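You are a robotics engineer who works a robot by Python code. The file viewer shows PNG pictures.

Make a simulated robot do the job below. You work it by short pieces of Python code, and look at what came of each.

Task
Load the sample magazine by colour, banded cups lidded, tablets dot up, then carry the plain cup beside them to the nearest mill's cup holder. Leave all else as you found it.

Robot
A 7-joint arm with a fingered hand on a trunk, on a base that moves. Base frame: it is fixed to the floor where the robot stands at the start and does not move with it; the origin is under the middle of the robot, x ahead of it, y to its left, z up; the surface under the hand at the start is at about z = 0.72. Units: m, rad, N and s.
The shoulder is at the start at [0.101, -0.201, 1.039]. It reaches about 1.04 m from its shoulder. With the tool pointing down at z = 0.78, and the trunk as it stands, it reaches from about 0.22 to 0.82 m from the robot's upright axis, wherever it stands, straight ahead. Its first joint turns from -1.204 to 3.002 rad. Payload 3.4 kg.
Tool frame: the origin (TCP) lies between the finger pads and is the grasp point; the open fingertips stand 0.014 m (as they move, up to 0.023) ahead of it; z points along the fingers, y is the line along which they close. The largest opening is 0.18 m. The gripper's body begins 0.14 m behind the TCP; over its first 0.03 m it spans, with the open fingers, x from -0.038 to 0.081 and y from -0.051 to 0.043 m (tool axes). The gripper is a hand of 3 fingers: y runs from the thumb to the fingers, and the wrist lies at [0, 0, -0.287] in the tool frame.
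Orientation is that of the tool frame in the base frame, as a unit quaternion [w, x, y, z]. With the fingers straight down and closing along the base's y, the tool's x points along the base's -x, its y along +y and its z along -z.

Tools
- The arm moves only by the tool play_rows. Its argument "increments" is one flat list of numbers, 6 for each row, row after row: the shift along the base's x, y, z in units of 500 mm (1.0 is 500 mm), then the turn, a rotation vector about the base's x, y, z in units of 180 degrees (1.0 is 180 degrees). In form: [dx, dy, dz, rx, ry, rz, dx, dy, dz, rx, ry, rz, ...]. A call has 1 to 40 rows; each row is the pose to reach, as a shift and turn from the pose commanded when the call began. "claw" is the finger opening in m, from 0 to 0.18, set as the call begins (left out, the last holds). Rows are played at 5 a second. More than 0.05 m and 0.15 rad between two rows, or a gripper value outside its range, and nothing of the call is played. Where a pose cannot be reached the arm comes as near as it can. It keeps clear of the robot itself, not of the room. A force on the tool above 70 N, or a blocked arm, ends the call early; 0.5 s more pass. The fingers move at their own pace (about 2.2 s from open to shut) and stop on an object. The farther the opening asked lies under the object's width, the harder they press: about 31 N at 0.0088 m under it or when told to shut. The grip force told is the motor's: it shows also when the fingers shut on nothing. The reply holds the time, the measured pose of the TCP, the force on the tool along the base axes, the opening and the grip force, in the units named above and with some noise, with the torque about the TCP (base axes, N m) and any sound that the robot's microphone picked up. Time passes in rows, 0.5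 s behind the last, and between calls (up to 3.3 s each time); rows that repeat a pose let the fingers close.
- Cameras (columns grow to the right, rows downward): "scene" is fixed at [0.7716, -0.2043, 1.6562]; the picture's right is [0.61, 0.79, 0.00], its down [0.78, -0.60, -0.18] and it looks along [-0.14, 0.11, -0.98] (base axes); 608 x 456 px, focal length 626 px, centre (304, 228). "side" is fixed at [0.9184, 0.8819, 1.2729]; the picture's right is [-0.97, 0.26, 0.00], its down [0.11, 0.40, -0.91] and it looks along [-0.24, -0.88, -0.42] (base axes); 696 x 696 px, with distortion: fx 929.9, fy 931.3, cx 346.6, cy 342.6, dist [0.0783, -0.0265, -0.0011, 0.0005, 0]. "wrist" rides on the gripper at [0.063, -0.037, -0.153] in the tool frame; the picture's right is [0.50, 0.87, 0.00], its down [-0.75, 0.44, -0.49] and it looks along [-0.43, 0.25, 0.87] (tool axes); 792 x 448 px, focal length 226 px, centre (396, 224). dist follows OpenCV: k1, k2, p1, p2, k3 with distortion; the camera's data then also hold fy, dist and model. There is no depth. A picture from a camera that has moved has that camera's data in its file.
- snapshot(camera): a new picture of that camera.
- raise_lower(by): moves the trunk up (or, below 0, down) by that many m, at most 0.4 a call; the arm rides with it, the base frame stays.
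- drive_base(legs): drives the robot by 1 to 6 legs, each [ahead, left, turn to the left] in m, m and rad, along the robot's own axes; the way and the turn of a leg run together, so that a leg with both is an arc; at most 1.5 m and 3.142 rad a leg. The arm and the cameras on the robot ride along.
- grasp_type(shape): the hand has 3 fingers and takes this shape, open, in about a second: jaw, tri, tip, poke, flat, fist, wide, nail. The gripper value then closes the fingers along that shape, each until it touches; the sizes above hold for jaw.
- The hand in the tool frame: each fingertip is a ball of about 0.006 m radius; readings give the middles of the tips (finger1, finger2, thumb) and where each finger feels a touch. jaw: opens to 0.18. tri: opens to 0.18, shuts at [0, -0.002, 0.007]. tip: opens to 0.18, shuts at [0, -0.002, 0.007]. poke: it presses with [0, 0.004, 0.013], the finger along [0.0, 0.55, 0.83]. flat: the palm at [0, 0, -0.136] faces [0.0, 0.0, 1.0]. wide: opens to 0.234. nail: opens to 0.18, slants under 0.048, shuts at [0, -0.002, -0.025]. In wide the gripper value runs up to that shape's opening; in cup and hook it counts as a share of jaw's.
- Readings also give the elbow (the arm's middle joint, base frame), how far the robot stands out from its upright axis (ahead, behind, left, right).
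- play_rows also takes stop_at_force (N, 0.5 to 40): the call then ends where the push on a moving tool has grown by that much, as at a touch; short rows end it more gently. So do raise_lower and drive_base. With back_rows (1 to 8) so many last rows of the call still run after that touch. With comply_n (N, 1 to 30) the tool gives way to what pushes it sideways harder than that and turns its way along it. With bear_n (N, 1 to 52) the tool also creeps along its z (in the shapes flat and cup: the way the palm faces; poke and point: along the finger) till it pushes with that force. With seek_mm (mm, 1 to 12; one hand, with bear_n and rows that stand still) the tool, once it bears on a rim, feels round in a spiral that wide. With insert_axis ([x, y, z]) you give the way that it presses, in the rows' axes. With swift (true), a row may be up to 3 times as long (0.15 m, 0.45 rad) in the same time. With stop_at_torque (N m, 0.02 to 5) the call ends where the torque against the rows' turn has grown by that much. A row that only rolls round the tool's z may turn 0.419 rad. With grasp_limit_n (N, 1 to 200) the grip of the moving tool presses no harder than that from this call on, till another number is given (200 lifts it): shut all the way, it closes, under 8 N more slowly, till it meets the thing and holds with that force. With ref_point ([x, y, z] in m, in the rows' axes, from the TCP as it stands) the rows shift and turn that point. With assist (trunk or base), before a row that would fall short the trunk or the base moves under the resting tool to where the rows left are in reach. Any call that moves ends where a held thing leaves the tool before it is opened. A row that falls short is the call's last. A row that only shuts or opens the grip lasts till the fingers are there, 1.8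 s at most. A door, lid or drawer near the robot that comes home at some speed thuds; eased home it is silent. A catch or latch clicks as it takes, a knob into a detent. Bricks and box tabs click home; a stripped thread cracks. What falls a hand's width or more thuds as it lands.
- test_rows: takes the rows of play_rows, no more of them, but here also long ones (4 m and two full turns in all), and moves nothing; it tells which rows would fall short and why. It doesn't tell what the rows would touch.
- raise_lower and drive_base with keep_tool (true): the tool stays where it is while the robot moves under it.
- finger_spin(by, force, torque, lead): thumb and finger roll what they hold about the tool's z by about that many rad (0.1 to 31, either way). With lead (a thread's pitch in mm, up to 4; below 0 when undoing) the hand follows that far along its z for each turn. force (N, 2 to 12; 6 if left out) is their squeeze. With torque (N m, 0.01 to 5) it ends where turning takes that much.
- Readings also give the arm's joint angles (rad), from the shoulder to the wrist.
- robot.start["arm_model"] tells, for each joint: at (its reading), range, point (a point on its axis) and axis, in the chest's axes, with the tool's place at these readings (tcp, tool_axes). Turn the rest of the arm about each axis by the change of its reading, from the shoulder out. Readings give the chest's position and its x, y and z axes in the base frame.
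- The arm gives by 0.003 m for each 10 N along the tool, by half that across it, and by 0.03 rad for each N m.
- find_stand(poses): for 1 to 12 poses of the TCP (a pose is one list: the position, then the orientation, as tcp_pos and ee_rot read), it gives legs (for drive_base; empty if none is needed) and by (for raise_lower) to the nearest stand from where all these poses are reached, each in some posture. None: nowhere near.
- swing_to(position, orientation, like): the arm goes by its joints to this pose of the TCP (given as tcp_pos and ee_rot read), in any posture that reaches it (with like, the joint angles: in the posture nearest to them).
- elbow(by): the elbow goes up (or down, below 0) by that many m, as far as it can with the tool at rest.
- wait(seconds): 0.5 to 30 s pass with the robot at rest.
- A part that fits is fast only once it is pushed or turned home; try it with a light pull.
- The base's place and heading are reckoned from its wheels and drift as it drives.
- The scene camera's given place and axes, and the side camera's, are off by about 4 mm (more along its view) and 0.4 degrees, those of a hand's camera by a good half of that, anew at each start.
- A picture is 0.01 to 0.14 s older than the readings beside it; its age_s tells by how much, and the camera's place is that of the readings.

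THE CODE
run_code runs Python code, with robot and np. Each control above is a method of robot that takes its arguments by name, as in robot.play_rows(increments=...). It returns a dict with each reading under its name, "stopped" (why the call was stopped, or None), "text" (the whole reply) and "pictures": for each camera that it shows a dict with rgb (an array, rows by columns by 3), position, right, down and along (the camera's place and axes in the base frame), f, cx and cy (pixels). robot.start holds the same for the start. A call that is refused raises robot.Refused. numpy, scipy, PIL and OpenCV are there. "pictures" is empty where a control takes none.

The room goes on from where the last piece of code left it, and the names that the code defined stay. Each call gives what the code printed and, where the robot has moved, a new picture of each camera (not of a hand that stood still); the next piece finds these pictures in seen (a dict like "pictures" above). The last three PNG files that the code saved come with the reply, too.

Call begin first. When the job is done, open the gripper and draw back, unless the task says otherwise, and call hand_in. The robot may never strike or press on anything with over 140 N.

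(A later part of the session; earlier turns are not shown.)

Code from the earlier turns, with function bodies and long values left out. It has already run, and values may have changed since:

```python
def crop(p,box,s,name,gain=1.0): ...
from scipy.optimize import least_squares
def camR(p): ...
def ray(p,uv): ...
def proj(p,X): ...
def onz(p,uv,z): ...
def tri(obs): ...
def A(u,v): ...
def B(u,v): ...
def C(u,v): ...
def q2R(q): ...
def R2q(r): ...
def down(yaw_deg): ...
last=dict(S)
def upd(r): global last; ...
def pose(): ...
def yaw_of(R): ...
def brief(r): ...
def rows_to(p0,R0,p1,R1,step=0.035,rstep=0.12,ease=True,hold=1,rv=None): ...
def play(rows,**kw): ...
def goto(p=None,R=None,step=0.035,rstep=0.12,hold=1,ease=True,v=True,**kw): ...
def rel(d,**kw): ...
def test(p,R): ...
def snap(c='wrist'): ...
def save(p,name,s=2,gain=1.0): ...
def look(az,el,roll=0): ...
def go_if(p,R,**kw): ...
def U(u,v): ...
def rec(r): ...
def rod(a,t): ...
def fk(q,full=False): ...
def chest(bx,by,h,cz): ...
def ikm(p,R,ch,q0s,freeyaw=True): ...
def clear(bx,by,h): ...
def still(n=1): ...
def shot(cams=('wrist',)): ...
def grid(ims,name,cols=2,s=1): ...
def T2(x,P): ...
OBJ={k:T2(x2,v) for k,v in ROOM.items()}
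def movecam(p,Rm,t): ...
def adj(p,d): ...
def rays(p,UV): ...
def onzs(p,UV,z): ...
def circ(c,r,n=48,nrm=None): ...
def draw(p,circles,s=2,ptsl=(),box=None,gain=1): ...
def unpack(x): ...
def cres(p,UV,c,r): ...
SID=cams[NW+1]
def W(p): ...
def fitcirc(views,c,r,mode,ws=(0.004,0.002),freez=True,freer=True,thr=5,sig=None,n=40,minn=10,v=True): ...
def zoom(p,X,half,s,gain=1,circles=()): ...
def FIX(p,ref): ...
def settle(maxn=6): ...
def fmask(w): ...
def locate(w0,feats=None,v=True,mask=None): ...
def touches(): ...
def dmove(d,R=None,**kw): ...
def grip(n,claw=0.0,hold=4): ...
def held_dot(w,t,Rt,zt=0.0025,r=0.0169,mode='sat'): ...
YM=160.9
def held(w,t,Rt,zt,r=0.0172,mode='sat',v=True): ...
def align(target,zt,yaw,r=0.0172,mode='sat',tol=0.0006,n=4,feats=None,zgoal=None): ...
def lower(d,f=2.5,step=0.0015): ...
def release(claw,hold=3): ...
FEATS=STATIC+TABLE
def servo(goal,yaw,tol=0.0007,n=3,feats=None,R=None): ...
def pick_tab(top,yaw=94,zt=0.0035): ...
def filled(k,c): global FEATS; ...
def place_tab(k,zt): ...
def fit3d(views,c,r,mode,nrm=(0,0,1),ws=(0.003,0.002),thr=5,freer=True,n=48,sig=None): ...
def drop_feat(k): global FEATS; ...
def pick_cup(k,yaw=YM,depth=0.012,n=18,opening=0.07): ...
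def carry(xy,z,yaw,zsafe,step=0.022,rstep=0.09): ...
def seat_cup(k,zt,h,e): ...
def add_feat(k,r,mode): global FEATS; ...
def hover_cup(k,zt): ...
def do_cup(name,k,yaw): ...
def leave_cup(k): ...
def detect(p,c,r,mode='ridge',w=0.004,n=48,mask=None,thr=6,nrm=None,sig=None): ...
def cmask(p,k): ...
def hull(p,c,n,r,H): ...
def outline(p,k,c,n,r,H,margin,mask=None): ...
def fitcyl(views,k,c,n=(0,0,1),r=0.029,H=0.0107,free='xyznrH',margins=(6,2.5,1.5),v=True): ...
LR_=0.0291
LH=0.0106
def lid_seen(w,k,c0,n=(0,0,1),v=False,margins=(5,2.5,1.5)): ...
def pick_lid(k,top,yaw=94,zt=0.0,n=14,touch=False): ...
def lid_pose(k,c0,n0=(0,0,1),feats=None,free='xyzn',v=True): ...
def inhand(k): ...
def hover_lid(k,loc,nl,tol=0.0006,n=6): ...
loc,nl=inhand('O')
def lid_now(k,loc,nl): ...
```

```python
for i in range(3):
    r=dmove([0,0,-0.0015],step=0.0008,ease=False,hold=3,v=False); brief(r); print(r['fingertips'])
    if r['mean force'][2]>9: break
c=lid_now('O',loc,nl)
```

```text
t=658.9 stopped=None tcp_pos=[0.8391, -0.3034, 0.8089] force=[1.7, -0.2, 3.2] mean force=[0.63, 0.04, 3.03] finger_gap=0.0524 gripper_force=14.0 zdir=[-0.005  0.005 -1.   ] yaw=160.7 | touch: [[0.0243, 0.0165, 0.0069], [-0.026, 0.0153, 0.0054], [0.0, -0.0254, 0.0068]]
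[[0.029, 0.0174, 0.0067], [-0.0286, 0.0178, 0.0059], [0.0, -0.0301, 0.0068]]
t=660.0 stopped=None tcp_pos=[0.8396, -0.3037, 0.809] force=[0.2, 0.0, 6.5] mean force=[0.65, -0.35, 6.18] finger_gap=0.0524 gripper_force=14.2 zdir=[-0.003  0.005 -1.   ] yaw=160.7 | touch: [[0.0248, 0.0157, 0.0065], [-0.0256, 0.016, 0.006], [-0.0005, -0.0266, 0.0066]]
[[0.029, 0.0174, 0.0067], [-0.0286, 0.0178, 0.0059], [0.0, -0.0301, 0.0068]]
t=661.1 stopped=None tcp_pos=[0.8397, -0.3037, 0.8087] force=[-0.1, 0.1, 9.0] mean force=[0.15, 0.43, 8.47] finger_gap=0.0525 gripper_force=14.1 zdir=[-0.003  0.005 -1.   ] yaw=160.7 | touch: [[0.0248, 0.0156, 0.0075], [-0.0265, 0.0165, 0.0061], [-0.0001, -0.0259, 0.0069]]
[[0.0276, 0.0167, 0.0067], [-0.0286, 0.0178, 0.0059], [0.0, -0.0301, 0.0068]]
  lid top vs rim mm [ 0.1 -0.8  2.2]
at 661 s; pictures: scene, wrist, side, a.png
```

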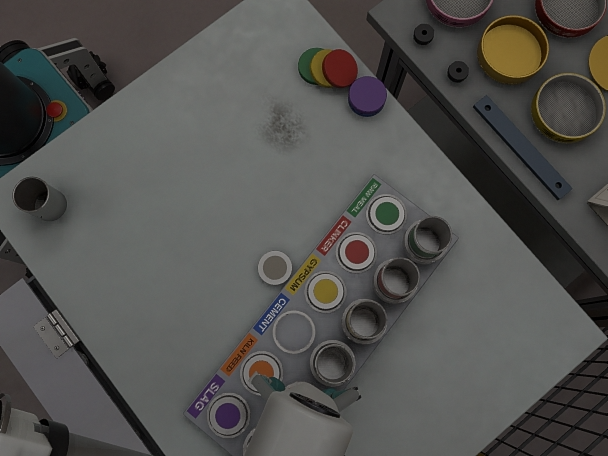

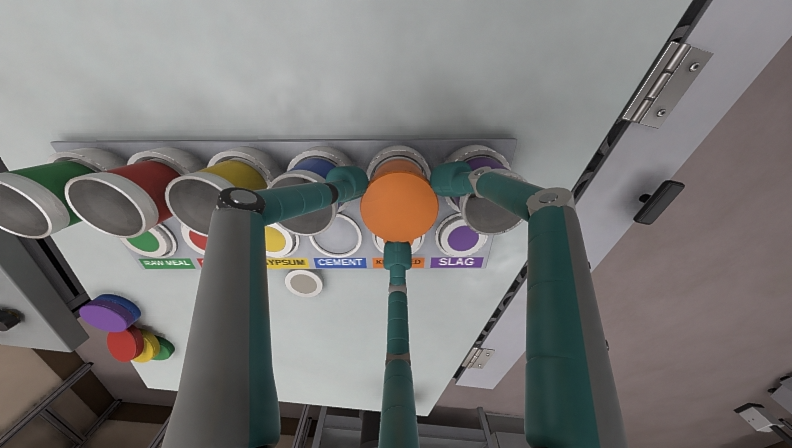

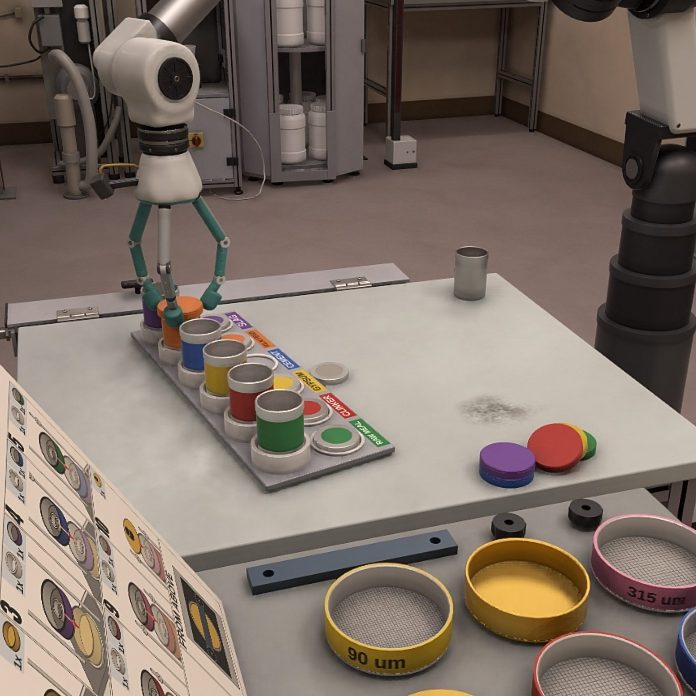

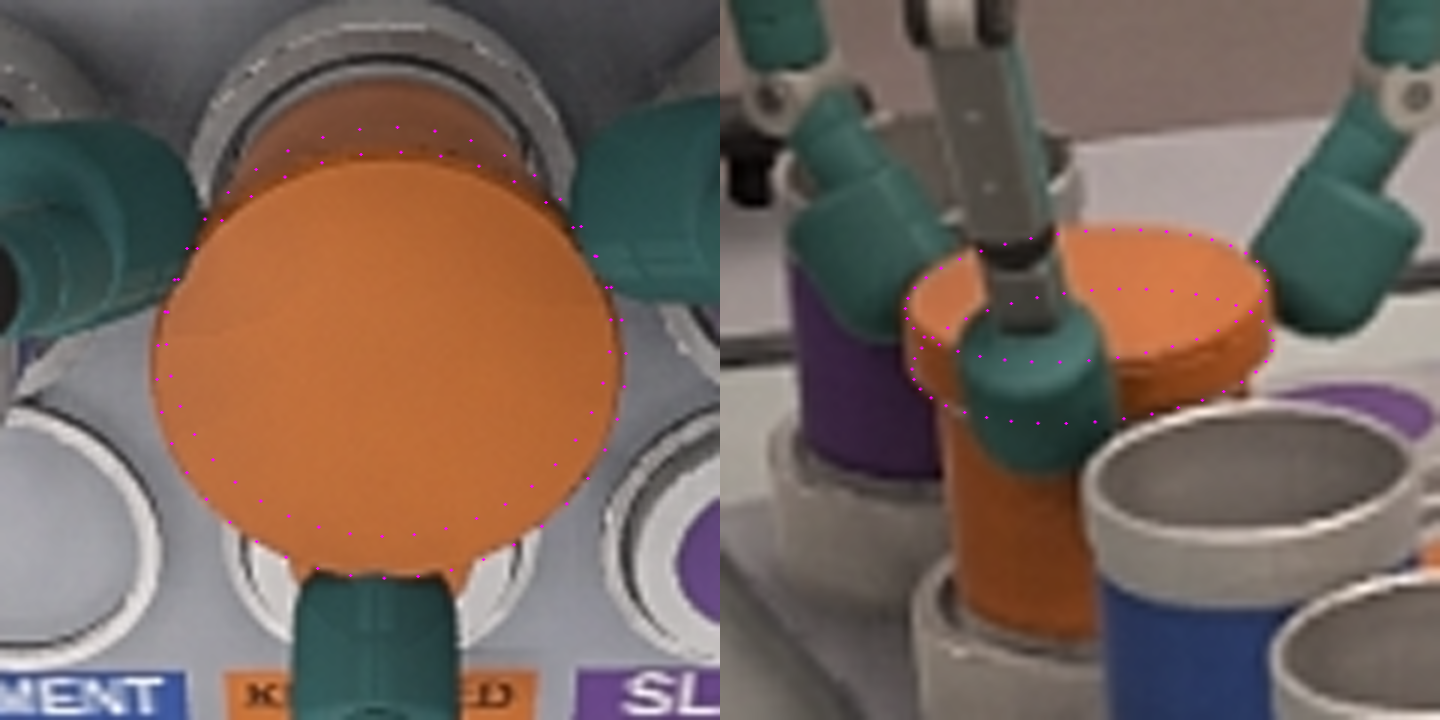

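```python
def unload(maxn=4):
    for i in range(maxn):
        f=last['mean force'][2] if 'mean force' in last else last['force'][2]
        if f<1.8: break
        r=dmove([0,0,min(0.004,(f-0.8)/2000)],step=0.002,ease=False,hold=3,v=False)
    brief(last)
def leave_lid(k):
    T=OBJ['c'+k]
    release(0.064)
    dmove([0,0,0.05],step=0.01,v=False); settle()
    w,t,Rt=locate(snap(),v=False); s_=FIX(snap('side'),SID)
    c=fitcyl([(w,fmask(w)),(s_,fmask(s_))],k,T+[0,0,0.003],(0,0,1),LR_,LH,free='xyz',margins=(2,1.5))[0]; print('LID',k,np.round((c-T)*1e3,1)); OBJ['l'+k]=c
    grid([zoom(w,T,60,6),zoom(s_,T-[0,0,0.01],45,8)],'b.png')
unload(); leave_lid('O')
```

```text
t=663.7 stopped=None tcp_pos=[0.8405, -0.303, 0.8086] force=[2.0, -0.4, -1.1] mean force=[0.37, -0.07, 0.2] finger_gap=0.0531 gripper_force=14.3 zdir=[-0.006  0.003 -1.   ] yaw=160.8 | touch: [[0.0244, 0.0168, 0.007], [-0.0255, 0.0161, 0.0059], [0.0005, -0.0259, 0.0075]]
t=665.4 stopped=None tcp_pos=[0.8374, -0.3041, 0.8096] force=[0.4, -0.1, -0.1] mean force=[0.53, -0.01, -0.07] finger_gap=0.0645 gripper_force=0.0 zdir=[-0.008  0.003 -1.   ] yaw=160.8
O [ 0.8375 -0.3048  0.8098] n [0. 0. 1.] tilt 0.0 az 0.0 r 0.0291 H 0.0106 [129, 91] 0.19
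LID O [0.1 0.4 3.2]
at 668 s; pictures: scene, wrist, side, b.png
```

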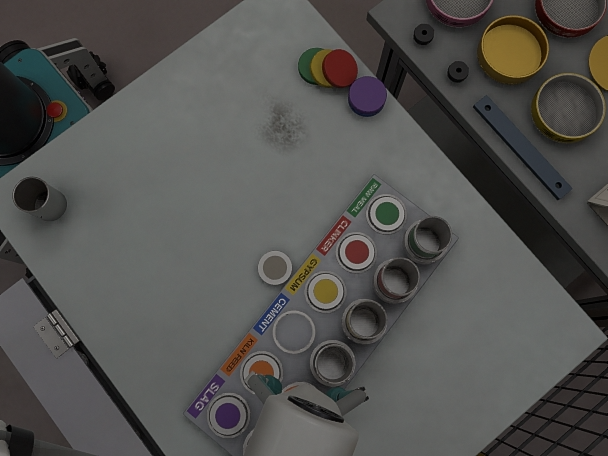

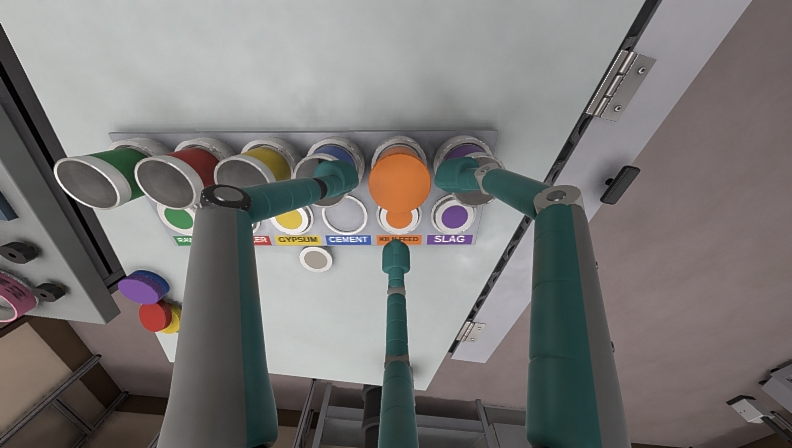

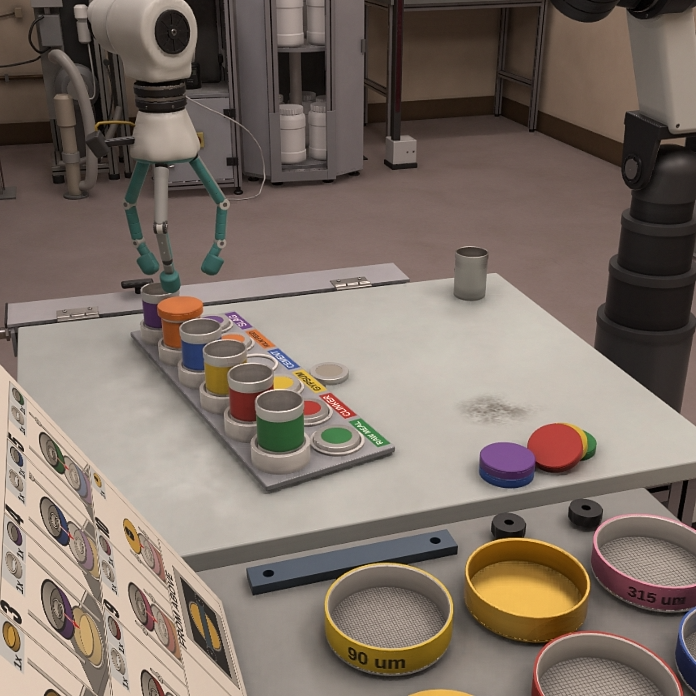

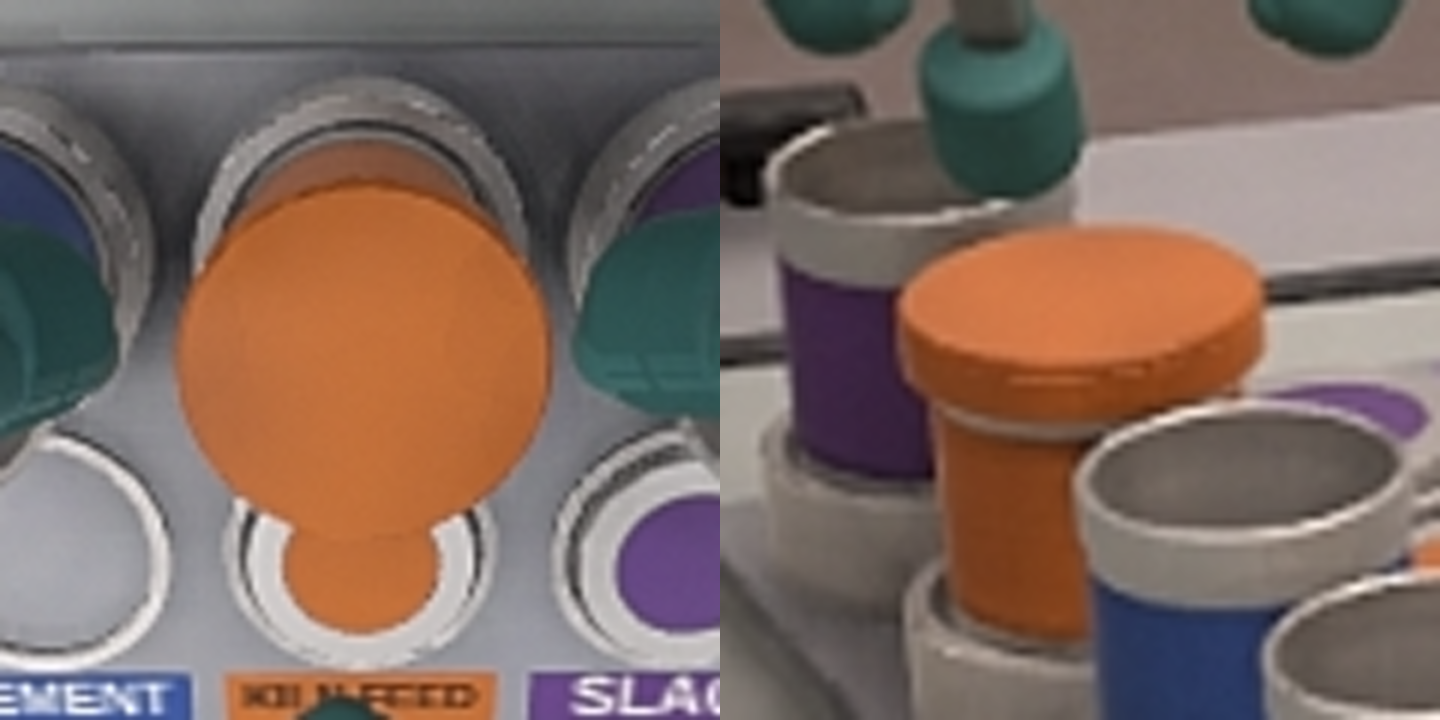

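```python
_locate=locate
def locate(w0,feats=None,v=True,mask=None):
    return _locate(w0,feats,v,mask)
def pick_lid(k,top,yaw=94,zt=0.0,n=14,touch=False):
    top=np.array(top,float)
    carry(top,top[2]+0.03,yaw,0.85)
    release(0.072,2)
    for i in range(2):
        w,t,Rt=locate(snap(),FEATS,v=False); c=lid_seen(w,k,top,v=True); top=c
        g=c-Rt.apply([0,0.002,0])+[0,0,zt]
        if i==0: dmove(g+[0,0,0.014]-t,down(yaw),step=0.006,v=False,hold=2); settle()
    tz=(t[2]+last['tcp_pos'][2]+0.0003)/2; d=g-np.r_[t[:2],tz]
    if touch:
        dmove(d+[0,0,0.004],down(yaw),step=0.004,v=False,hold=2); settle(); lower(0.008)
    else:
        dmove(d,down(yaw),step=0.004,v=False,hold=2); settle()
    w,t,Rt=locate(snap(),FEATS,v=False); c=lid_seen(w,k,top); print('  at grip: lid in tool',np.round(Rt.inv().apply(c-t)*1e3,1),'read z',round((last['tcp_pos'][2]-top[2])*1e3,1))
    grip(n)
    dmove([0,0,0.012],step=0.003,v=False); dmove([0,0,0.03],step=0.01); settle()
    w,t2,Rt=locate(snap(),FEATS,v=False); s_=FIX(snap('side'),SID)
    grid([zoom(w,t2,90,4),zoom(s_,t2-[0,0,0.025],60,6)],'c.png')
def hover_lid(k,loc,nl,yaw=YM,tol=0.0007,n=6):
    T=OBJ['c'+k]; drop_feat('c'+k)
    carry(T-down(yaw).apply(loc),0.8065+LH+0.006+loc[2],yaw,0.85)
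    for i in range(n):
        w,t,Rt=locate(snap(),v=(i==0)); nn=Rt.apply(nl); c=t+Rt.apply(loc)
        cb=c-nn*LH; e=T[:2]-cb[:2]; print('  err',np.round(e*1e3,1),'gap mm',round((cb[2]-0.8065)*1e3,1))
        if np.linalg.norm(e)<tol or i==n-1: break
        dmove([e[0]*0.8,e[1]*0.8,0.8065+0.004-cb[2] if i==0 else 0],None,v=False,hold=2); settle()
    return c,e
def put_lid(k,yaw=YM):
    loc,nl=inhand(k)
    assert abs(nl[2])>0.997,nl
    c,e=hover_lid(k,loc,nl,yaw); assert np.linalg.norm(e)<0.0012
    lower(c[2]-0.8095+0.003,f=4,step=0.001)
    c=lid_now(k,loc,nl); assert c[2]-0.8065<0.0045
    unload(); leave_lid(k)
pick_lid('P',[0.5549,0.0753,0.7454]); put_lid('P',140)
```

```text
t=677.5 stopped=None tcp_pos=[0.5554, 0.0764, 0.7753] force=[-0.9, 0.2, 0.2] mean force=[0.21, -0.15, -0.36] finger_gap=0.0645 gripper_force=0.0 zdir=[-0.007  0.001 -1.   ] yaw=94.1
t=678.3 stopped=None tcp_pos=[0.5554, 0.0763, 0.7753] force=[0.5, -0.1, 0.2] mean force=[0.18, 0.02, -0.2] finger_gap=0.0712 gripper_force=0.0 zdir=[-0.007  0.001 -1.   ] yaw=94.1
P [0.5552 0.0761 0.7454] n [0. 0. 1.] tilt 0.0 az 0.0 r 0.0291 H 0.0106 [178] 0.48
P [0.5555 0.0755 0.7454] n [0. 0. 1.] tilt 0.0 az 0.0 r 0.0291 H 0.0106 [183] 0.34
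  at grip: lid in tool [-0.5  2.  -0.9] read z 0.0
t=684.4 stopped=None tcp_pos=[0.5586, 0.0749, 0.7454] force=[-0.4, -0.2, 0.0] mean force=[-0.22, -0.07, 0.2] finger_gap=0.0533 gripper_force=14.0 zdir=[ 0.  0. -1.] yaw=94.1 | touch: [[0.0257, 0.0149, 0.0072], [-0.0261, 0.0155, 0.0069], [0.0007, -0.0273, 0.0058]]
   tips [[0.0302, 0.0165, 0.0078], [-0.0288, 0.016, 0.0069], [0.0, -0.0311, 0.006]]
t=687.7 stopped=None tcp_pos=[0.5578, 0.0755, 0.7871] force=[-0.4, 0.0, 0.1] finger_gap=0.053 gripper_force=13.7 zdir=[-0.     0.003 -1.   ] yaw=94.1 | touch: [[0.0256, 0.0161, 0.0073], [-0.0258, 0.0165, 0.0071], [0.0003, -0.0267, 0.0061]]
t=695.2 stopped=None tcp_pos=[0.6396, -0.2501, 0.8508] force=[0.4, 0.0, -0.5] mean force=[-0.18, -0.03, -0.44] finger_gap=0.0537 gripper_force=14.1 zdir=[ 0.  0. -1.] yaw=160.9 | touch: [[0.026, 0.014, 0.0077], [-0.0239, 0.0154, 0.0065], [-0.0008, -0.0286, 0.0056]]
  locate 6 corr mm [-0.1  0.8 -0.1] tool [ 0.6402 -0.2486  0.8508] vs read [ 0.6  1.5 -0. ] zdir [ 0.001  0.001 -1.   ]
P [ 0.6403 -0.2501  0.8522] n [-0.001 -0.009  1.   ] tilt 0.5 az -95.0 r 0.0291 H 0.0106 [112, 35] 0.15
  in tool [ 0.6  1.4 -1.4] n [ 0.003  0.008 -1.   ]
t=701.1 stopped=None tcp_pos=[0.8512, -0.3766, 0.8208] force=[-0.4, 1.0, -1.0] mean force=[0.24, 0.02, -0.07] finger_gap=0.0538 gripper_force=14.3 zdir=[ 0.002 -0.001 -1.   ] yaw=140.0 | touch: [[0.0261, 0.0148, 0.0069], [-0.0253, 0.0151, 0.007], [0.0004, -0.0283, 0.0062]]
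  locate 7 corr mm [-0.4  0.8 -0.4] tool [ 0.8503 -0.3751  0.8209] vs read [-0.9  1.5  0.1] zdir [ 0.004 -0.002 -1.   ]
  err [ 2.6 -0.5] gap mm 5.2
  err [ 0.8 -0.6] gap mm 4.0
  err [ 0.8 -0.6] gap mm 4.0
  err [0.3 0.3] gap mm 3.3
lower: stopped in row 9: the force on the tool changed by as much a
t=708.1 stopped=None tcp_pos=[0.8546, -0.3776, 0.8155] force=[-1.0, 0.5, 1.9] mean force=[0.11, -0.17, 1.65] finger_gap=0.0547 gripper_force=14.0 zdir=[ 0.001 -0.003 -1.   ] yaw=140.0 | touch: [[0.0253, 0.0129, 0.0072], [-0.0231, 0.0138, 0.0071], [0.0001, -0.0293, 0.007]]
  lid top vs rim mm [ 0.2 -0.8 10. ]
Traceback (most recent call last):
  File "code50", line 39, in <module>
    pick_lid('P',[0.5549,0.0753,0.7454]); put_lid('P',140)
                                          ~~~~~~~^^^^^^^^^
  File "code50", line 37, in put_lid
    c=lid_now(k,loc,nl); assert c[2]-0.8065<0.0045
                                ^^^^^^^^^^^^^^^^^^
AssertionError
at 708 s; pictures: scene, wrist, side, c.png, b.png, a.png
```

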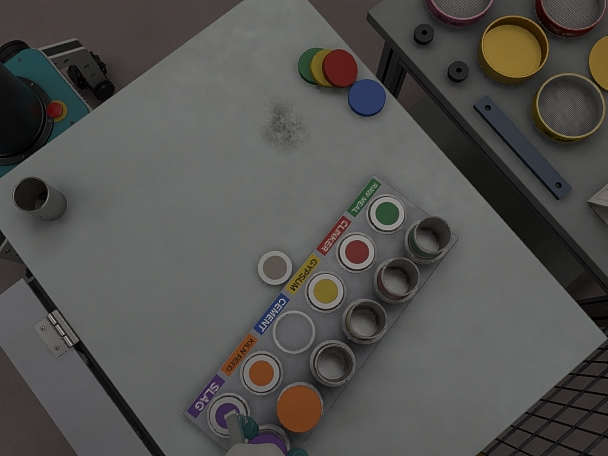

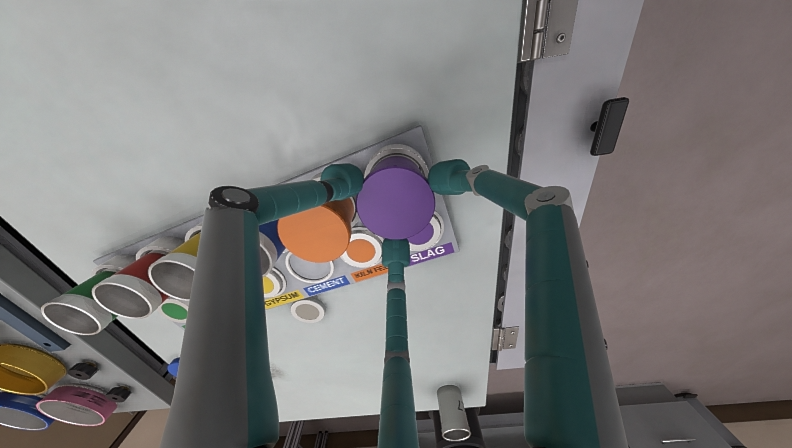

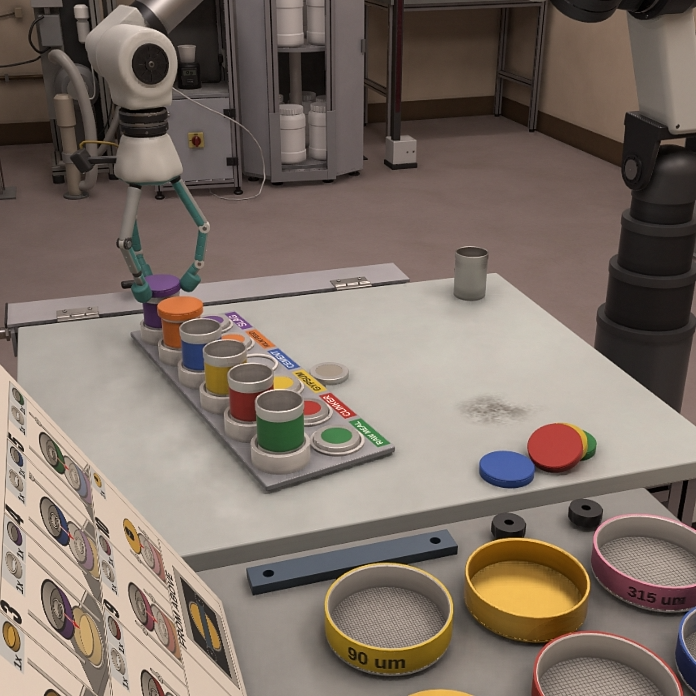

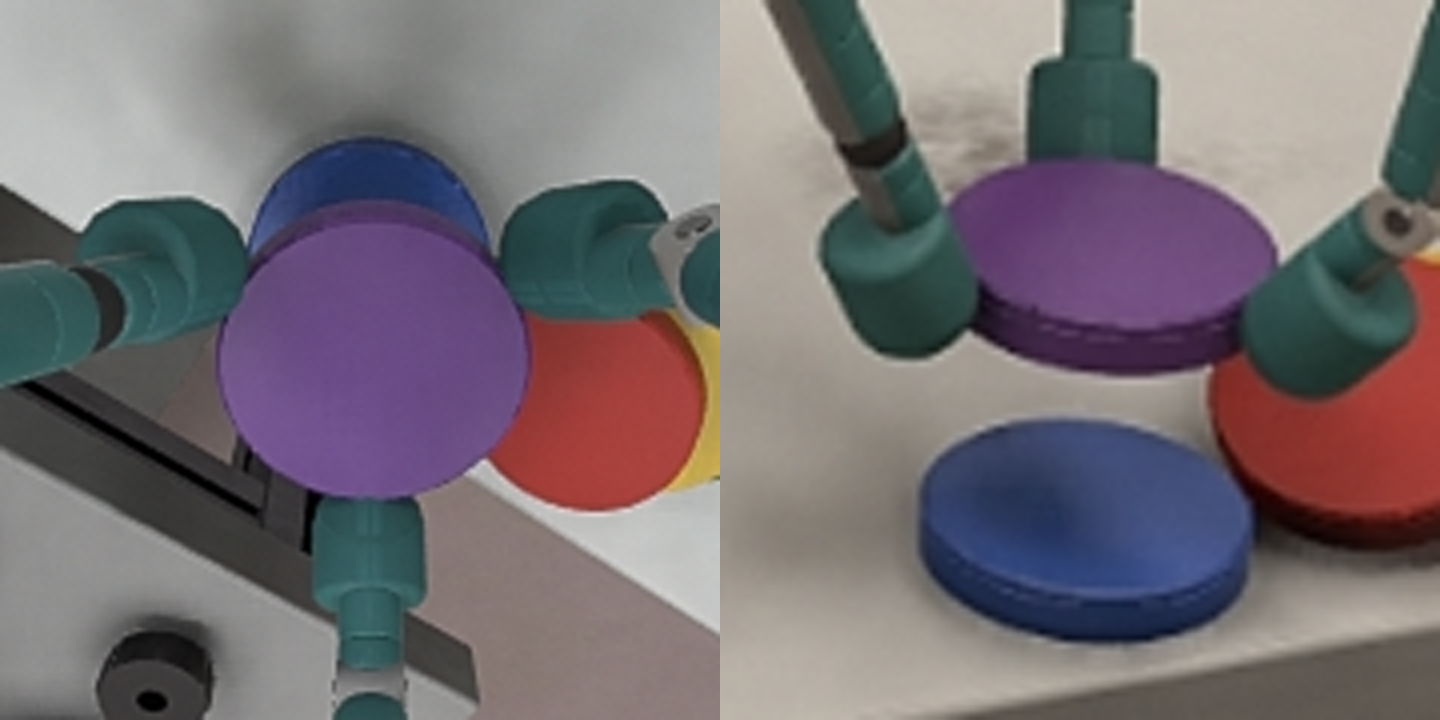

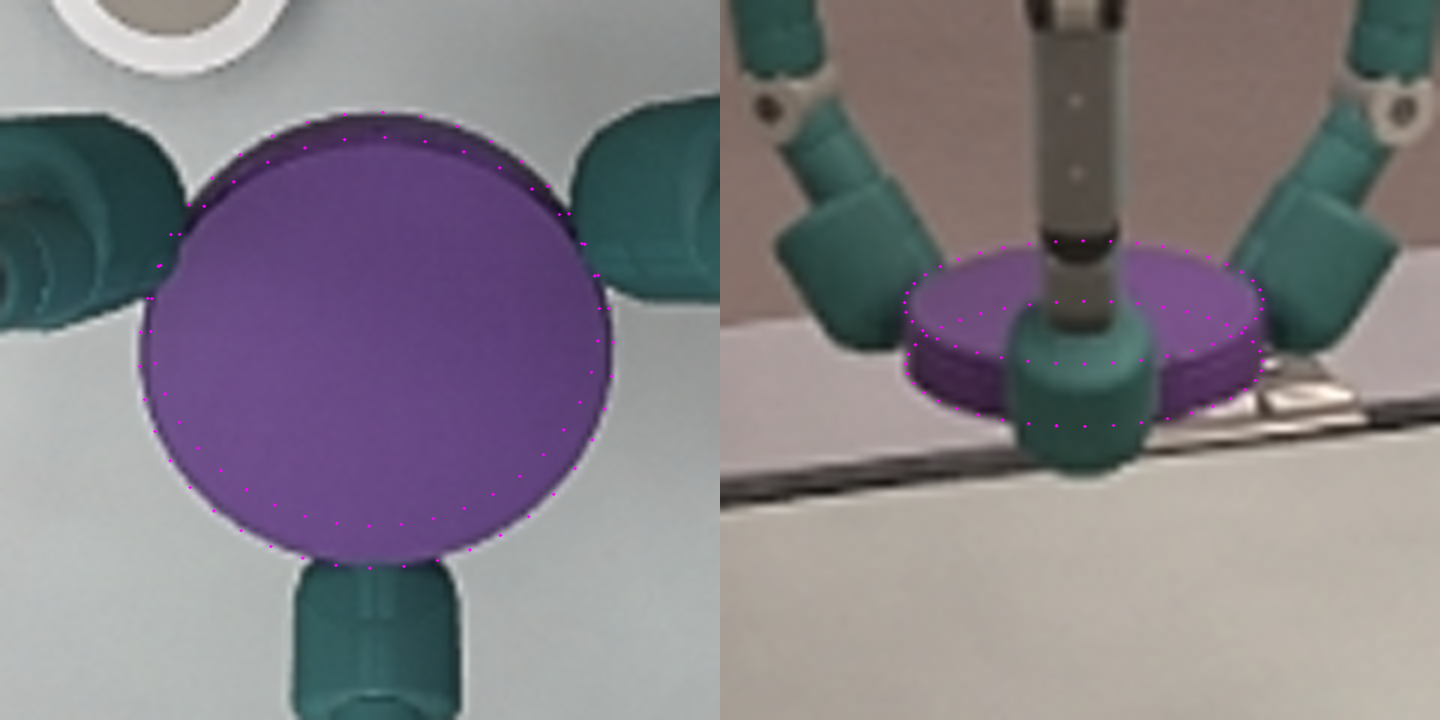

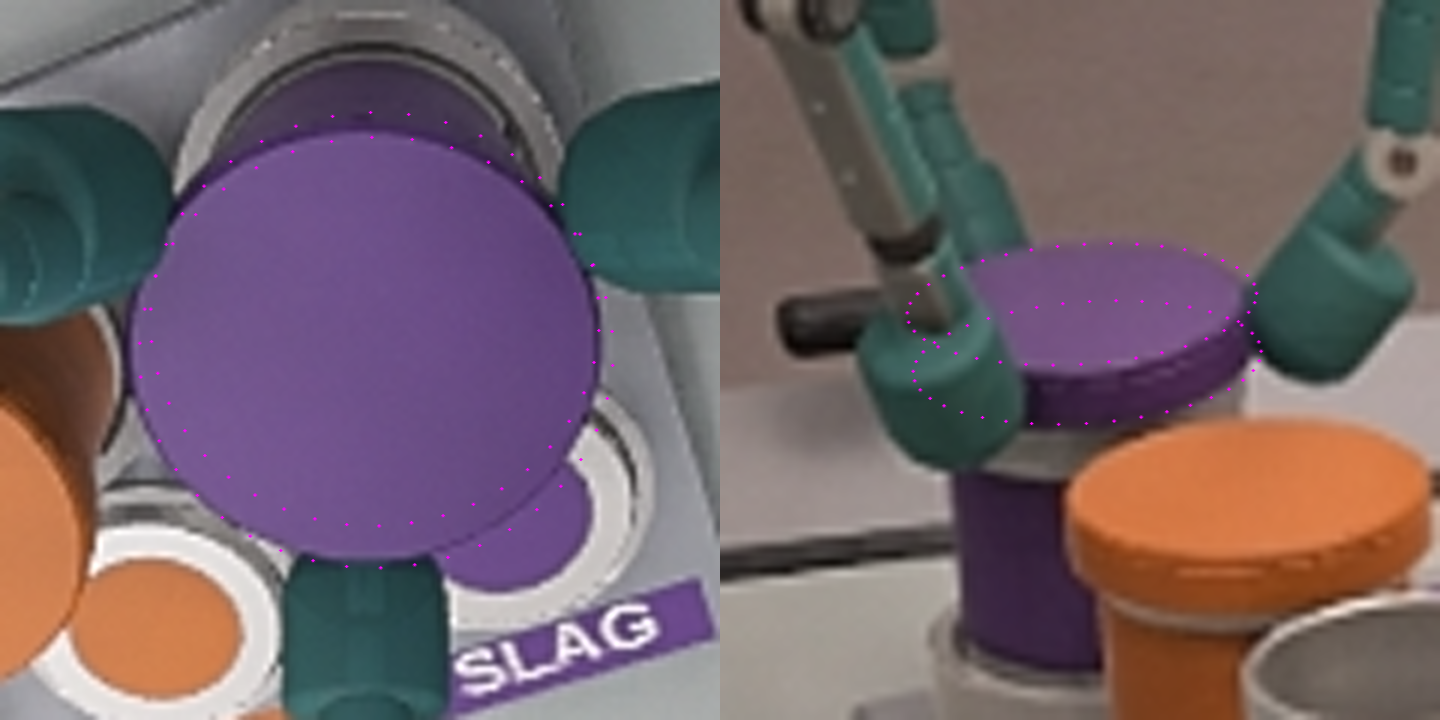

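```python
def lid_fresh(k,loc,nl,v=False):
    w,t,Rt=locate(snap(),v=v); nn=Rt.apply(nl); c=lid_seen(w,k,t+Rt.apply(loc),nn,margins=(4,2.5,1.5))
    return w,t,Rt,c,nn
def align_lid(k,loc,nl,tol=0.0007,n=6):
    T=OBJ['c'+k]
    for i in range(n):
        w,t,Rt,c,nn=lid_fresh(k,loc,nl,v=(i==0)); loc=Rt.inv().apply(c-t)
        cb=c-nn*LH; e=T[:2]-cb[:2]; print('  err',np.round(e*1e3,1),'gap mm',round((cb[2]-0.8065)*1e3,1),'loc',np.round(loc*1e3,1))
        if np.linalg.norm(e)<tol or i==n-1: break
        dmove([e[0]*0.8,e[1]*0.8,0.8065+0.003-cb[2] if i==0 else 0],None,v=False,hold=2); settle()
    return c,e,loc
def lid_now(k,loc,nl):
    w,t,Rt,c,nn=lid_fresh(k,loc,nl); print('  lid top vs rim mm',np.round((c-OBJ['c'+k])*1e3,1))
    s_=FIX(snap('side'),SID); cs=[(c,LR_,nn),(c-nn*LH,LR_,nn)]
    grid([zoom(w,t,60,6,circles=cs),zoom(s_,t-[0,0,0.01],45,8,circles=cs)],'a.png'); return c
def seat_lid(k,loc,nl):
    for tr in range(3):
        c,e,loc=align_lid(k,loc,nl)
        lower(c[2]-0.8095+0.003,f=4,step=0.001)
        c=lid_now(k,loc,nl)
        if c[2]-0.8065<0.0045: return True
        dmove([0,0,0.004],step=0.002,v=False); settle()
    return False
def put_lid(k,yaw=YM):
    loc,nl=inhand(k)
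    assert abs(nl[2])>0.997,nl
    T=OBJ['c'+k]; drop_feat('c'+k)
    carry(T-down(yaw).apply(loc),0.8065+LH+0.006+loc[2],yaw,0.85)
    assert seat_lid(k,loc,nl)
    unload(); leave_lid(k)
dmove([0,0,0.004],step=0.002,v=False); settle()
if seat_lid('P',np.array([0.0,0.0,-0.0014]),np.array([0.003,0.008,-1.])): unload(); leave_lid('P')
```

```text
locate 8 corr mm [ 0.  -0.3  0.5] tool [ 0.8528 -0.3759  0.8183] vs read [-1.4  1.4 -0.1] zdir [-0.003  0.004 -1.   ]
  err [ 1.9 -1.4] gap mm 2.6 loc [-1.7  1.3 -1.4]
  err [ 0.1 -0.3] gap mm 3.1 loc [-1.7  1.2 -1.4]
lower: stopped in row 8: the force on the tool changed by as much a
t=713.8 stopped=None tcp_pos=[0.8549, -0.3784, 0.8156] force=[-1.4, -0.2, 2.6] mean force=[0.12, -0.05, 1.54] finger_gap=0.0552 gripper_force=13.7 zdir=[-0.003  0.003 -1.   ] yaw=139.9 | touch: [[0.026, 0.0128, 0.0068], [-0.0249, 0.0138, 0.0076], [-0.0001, -0.0303, 0.0061]]
  lid top vs rim mm [ 0.1 -0.3  9.9]
  locate 8 corr mm [-0.7  0.7 -0.1] tool [ 0.855  -0.3777  0.8192] vs read [-1.   0.7  0.3] zdir [-0.003  0.003 -1.   ]
  err [-0.3  0.6] gap mm 3.5 loc [-1.6  1.4 -1.4]
lower: stopped in row 8: the force on the tool changed by as much a
t=718.2 stopped=None tcp_pos=[0.8546, -0.3796, 0.8155] force=[0.0, -0.4, 0.4] mean force=[-0.05, -0.32, 1.3] finger_gap=0.055 gripper_force=14.2 zdir=[-0.003  0.003 -1.   ] yaw=139.9 | touch: [[0.026, 0.0132, 0.0065], [-0.0253, 0.0133, 0.0071], [-0.0008, -0.0303, 0.0061]]
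  lid top vs rim mm [ 0.3 -0.2 10. ]
  locate 7 corr mm [-0.4  1.2 -0.3] tool [ 0.8541 -0.3776  0.8186] vs read [-0.2  1.4  0.3] zdir [-0.003  0.004 -1.   ]
  err [-1.9  0.9] gap mm 2.9 loc [ 0.6  0.2 -1.4]
  err [-1.3  0.3] gap mm 3.4 loc [ 0.4  0.3 -1.4]
  err [-0.8 -0.5] gap mm 3.2 loc [ 0.5  0.1 -1.4]
  err [1.3 0.1] gap mm 2.4 loc [ 0.3  0.2 -1.4]
  err [2.  0.1] gap mm 2.8 loc [-1.6  1.7 -1.4]
  err [ 0.9 -0.6] gap mm 2.6 loc [-2.1  1.5 -1.4]
lower: stopped in row 8: the force on the tool changed by as much a
t=730.0 stopped=None tcp_pos=[0.856, -0.3782, 0.8145] force=[0.3, 0.3, 1.1] mean force=[-0.16, -0.07, 1.67] finger_gap=0.0547 gripper_force=14.0 zdir=[-0.006  0.002 -1.   ] yaw=139.9 | touch: [[0.026, 0.0142, 0.0073], [-0.0248, 0.0138, 0.0069], [-0.0001, -0.03, 0.006]]
  lid top vs rim mm [-0.5  1.2 10.1]
at 732 s; pictures: scene, wrist, side, a.png
```

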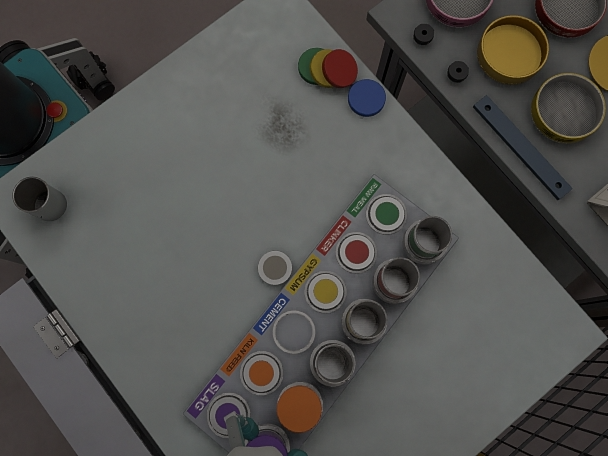

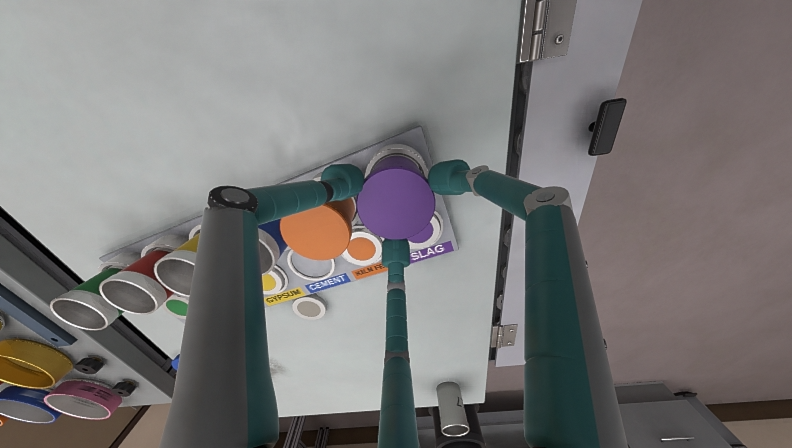

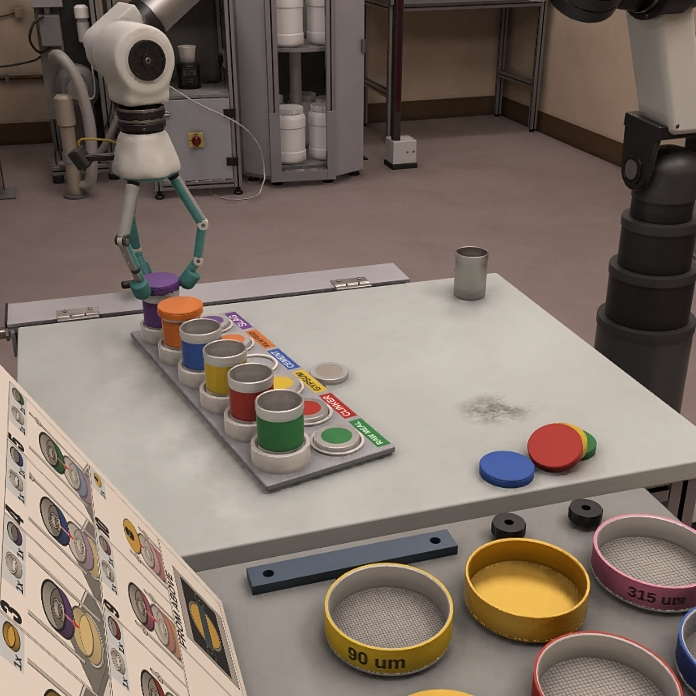

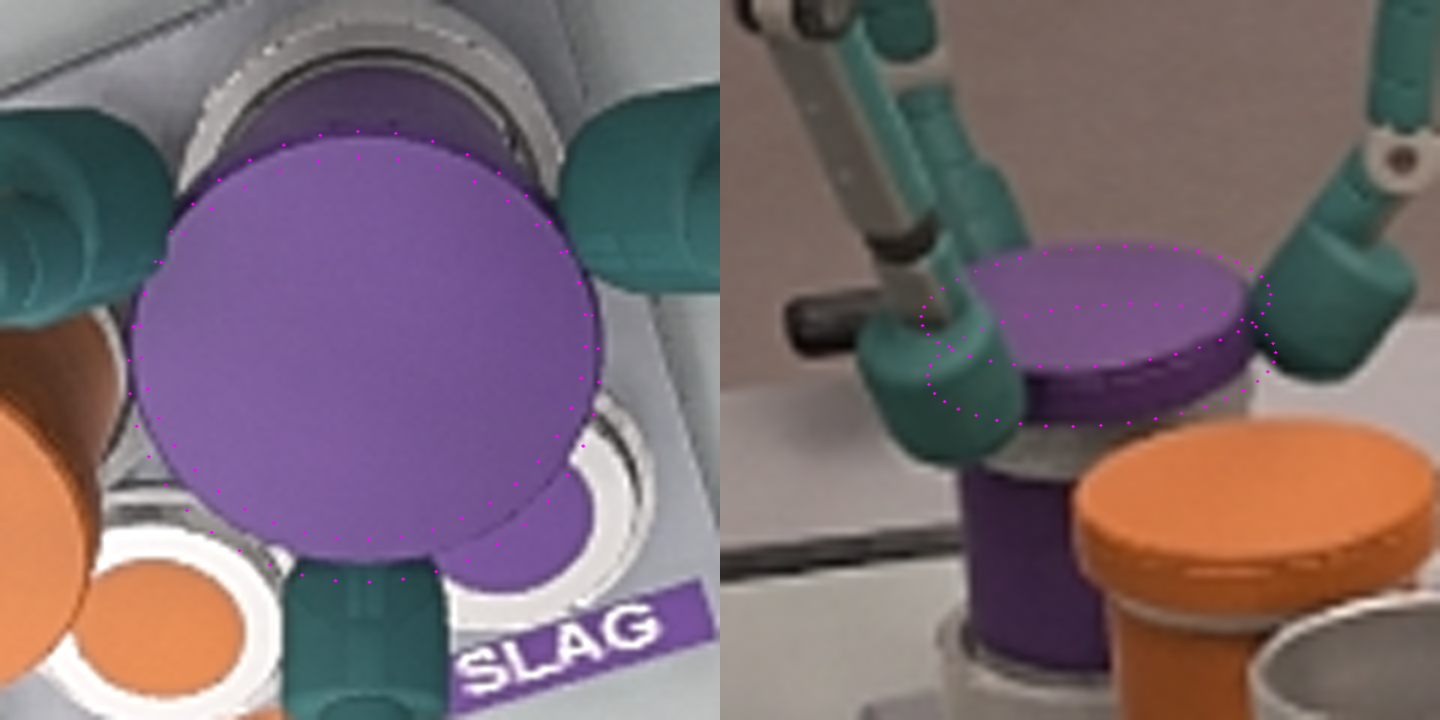

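```python
def top_edge(w,c,r=0.0286):
    c=np.array(c,float)
    for wd in (0.004,0.002,0.0012):
        d=detect(w,c,r,'any',wd,72,fmask(w),4)
        s=least_squares(lambda x:cres(w,d,np.r_[x,c[2]],r),c[:2],loss='cauchy',f_scale=0.5,x_scale=1e-3); c=np.r_[s.x,c[2]]
    return c,d,np.median(np.abs(s.fun))
w,t,Rt=locate(snap()); s_=FIX(snap('side'),SID)
c,d,m=top_edge(w,t+Rt.apply([0,0,-0.0014])); print(np.round(Rt.inv().apply(c-t)*1e3,1),len(d),m,c-OBJ['cP'])
u,v=proj(w,t)[0]
grid([draw(w,[(c,0.0286)],6,ptsl=[d],box=(int(u-60),int(v-60),int(u+60),int(v+60))),zoom(s_,t-[0,0,0.01],45,8,circles=[(c,LR_),(c-[0,0,LH],LR_),(OBJ['cP']-[0,0,0.011],0.0257)])],'a.png')
```

```text
locate 7 corr mm [-0.4  1.1 -0.2] tool [ 0.854  -0.3768  0.8186] vs read [-1.8  0.4  0.3] zdir [-0.003  0.004 -1.   ]
[ 0.4  0.2 -1.4] 44 0.2398799045475549 [ 0.0016 -0.0002  0.0135]
at 732 s; pictures: a.png
```

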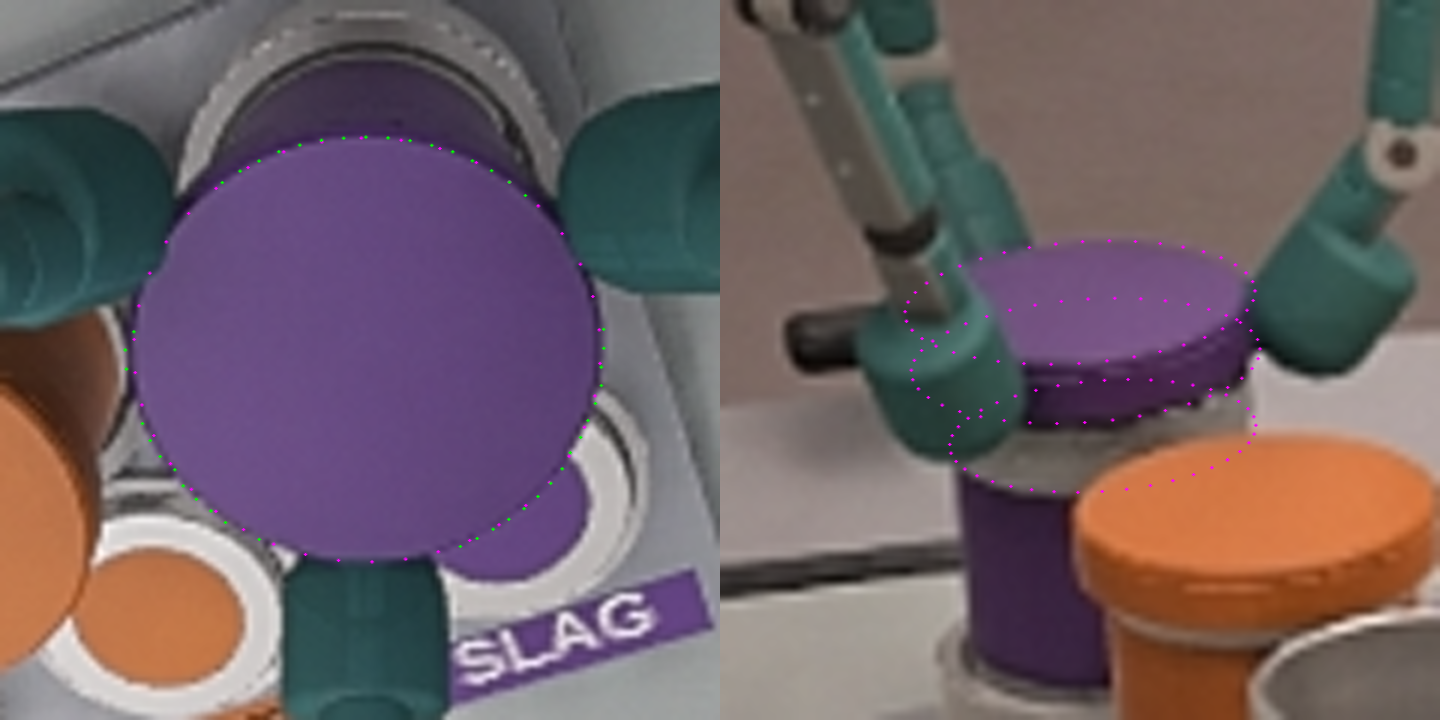

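```python
def lid_fresh(k,loc,nl,v=False):
    w,t,Rt=locate(snap(),v=v); nn=Rt.apply(nl); c,d,m=top_edge(w,t+Rt.apply(loc))
    assert len(d)>25 and m<0.6,(len(d),m)
    c=c+Rt.apply([0.866*0.0003,-0.5*0.0003,0])
    return w,t,Rt,c,nn
OBJ['cP'][:2]=[0.8522,-0.3771]
if seat_lid('P',np.array([0.0004,0.0002,-0.0014]),np.array([0.003,0.008,-1.])): unload(); leave_lid('P')
```

```text
locate 7 corr mm [-0.4  1.1 -0.2] tool [ 0.854  -0.3768  0.8186] vs read [-1.8  0.4  0.3] zdir [-0.003  0.004 -1.   ]
  err [-2.3  0.1] gap mm 2.9 loc [ 0.7  0.  -1.4]
  err [-0.4 -0.3] gap mm 2.7 loc [ 0.7  0.1 -1.4]
lower: stopped in row 15: the force on the tool changed by as much 
t=737.1 stopped=None tcp_pos=[0.8529, -0.3789, 0.8073] force=[0.0, -0.4, 2.6] mean force=[0.16, -0.59, 1.93] finger_gap=0.0547 gripper_force=14.2 zdir=[-0.002  0.001 -1.   ] yaw=140.0 | touch: [[0.0263, 0.0138, 0.0073], [-0.0247, 0.0133, 0.0073], [-0.0006, -0.0293, 0.0056]]
  lid top vs rim mm [ 0.2 -0.4  3. ]
t=738.2 stopped=None tcp_pos=[0.8529, -0.3789, 0.8076] force=[-0.1, 0.1, -0.6] mean force=[-0.23, -0.23, 0.01] finger_gap=0.0546 gripper_force=13.9 zdir=[-0.002  0.001 -1.   ] yaw=140.0 | touch: [[0.0258, 0.0148, 0.007], [-0.0254, 0.0141, 0.0071], [0.0001, -0.029, 0.0058]]
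t=739.8 stopped=None tcp_pos=[0.853, -0.3788, 0.8078] force=[-0.7, -0.6, -0.8] mean force=[0.14, -0.02, -0.23] finger_gap=0.0638 gripper_force=0.0 zdir=[-0.003  0.003 -1.   ] yaw=140.0
P [ 0.8525 -0.3775  0.8099] n [0. 0. 1.] tilt 0.0 az 0.0 r 0.0291 H 0.0106 [129, 39] 0.28
LID P [ 0.3 -0.4  3.4]
at 743 s; pictures: scene, wrist, side, a.png, b.png
```

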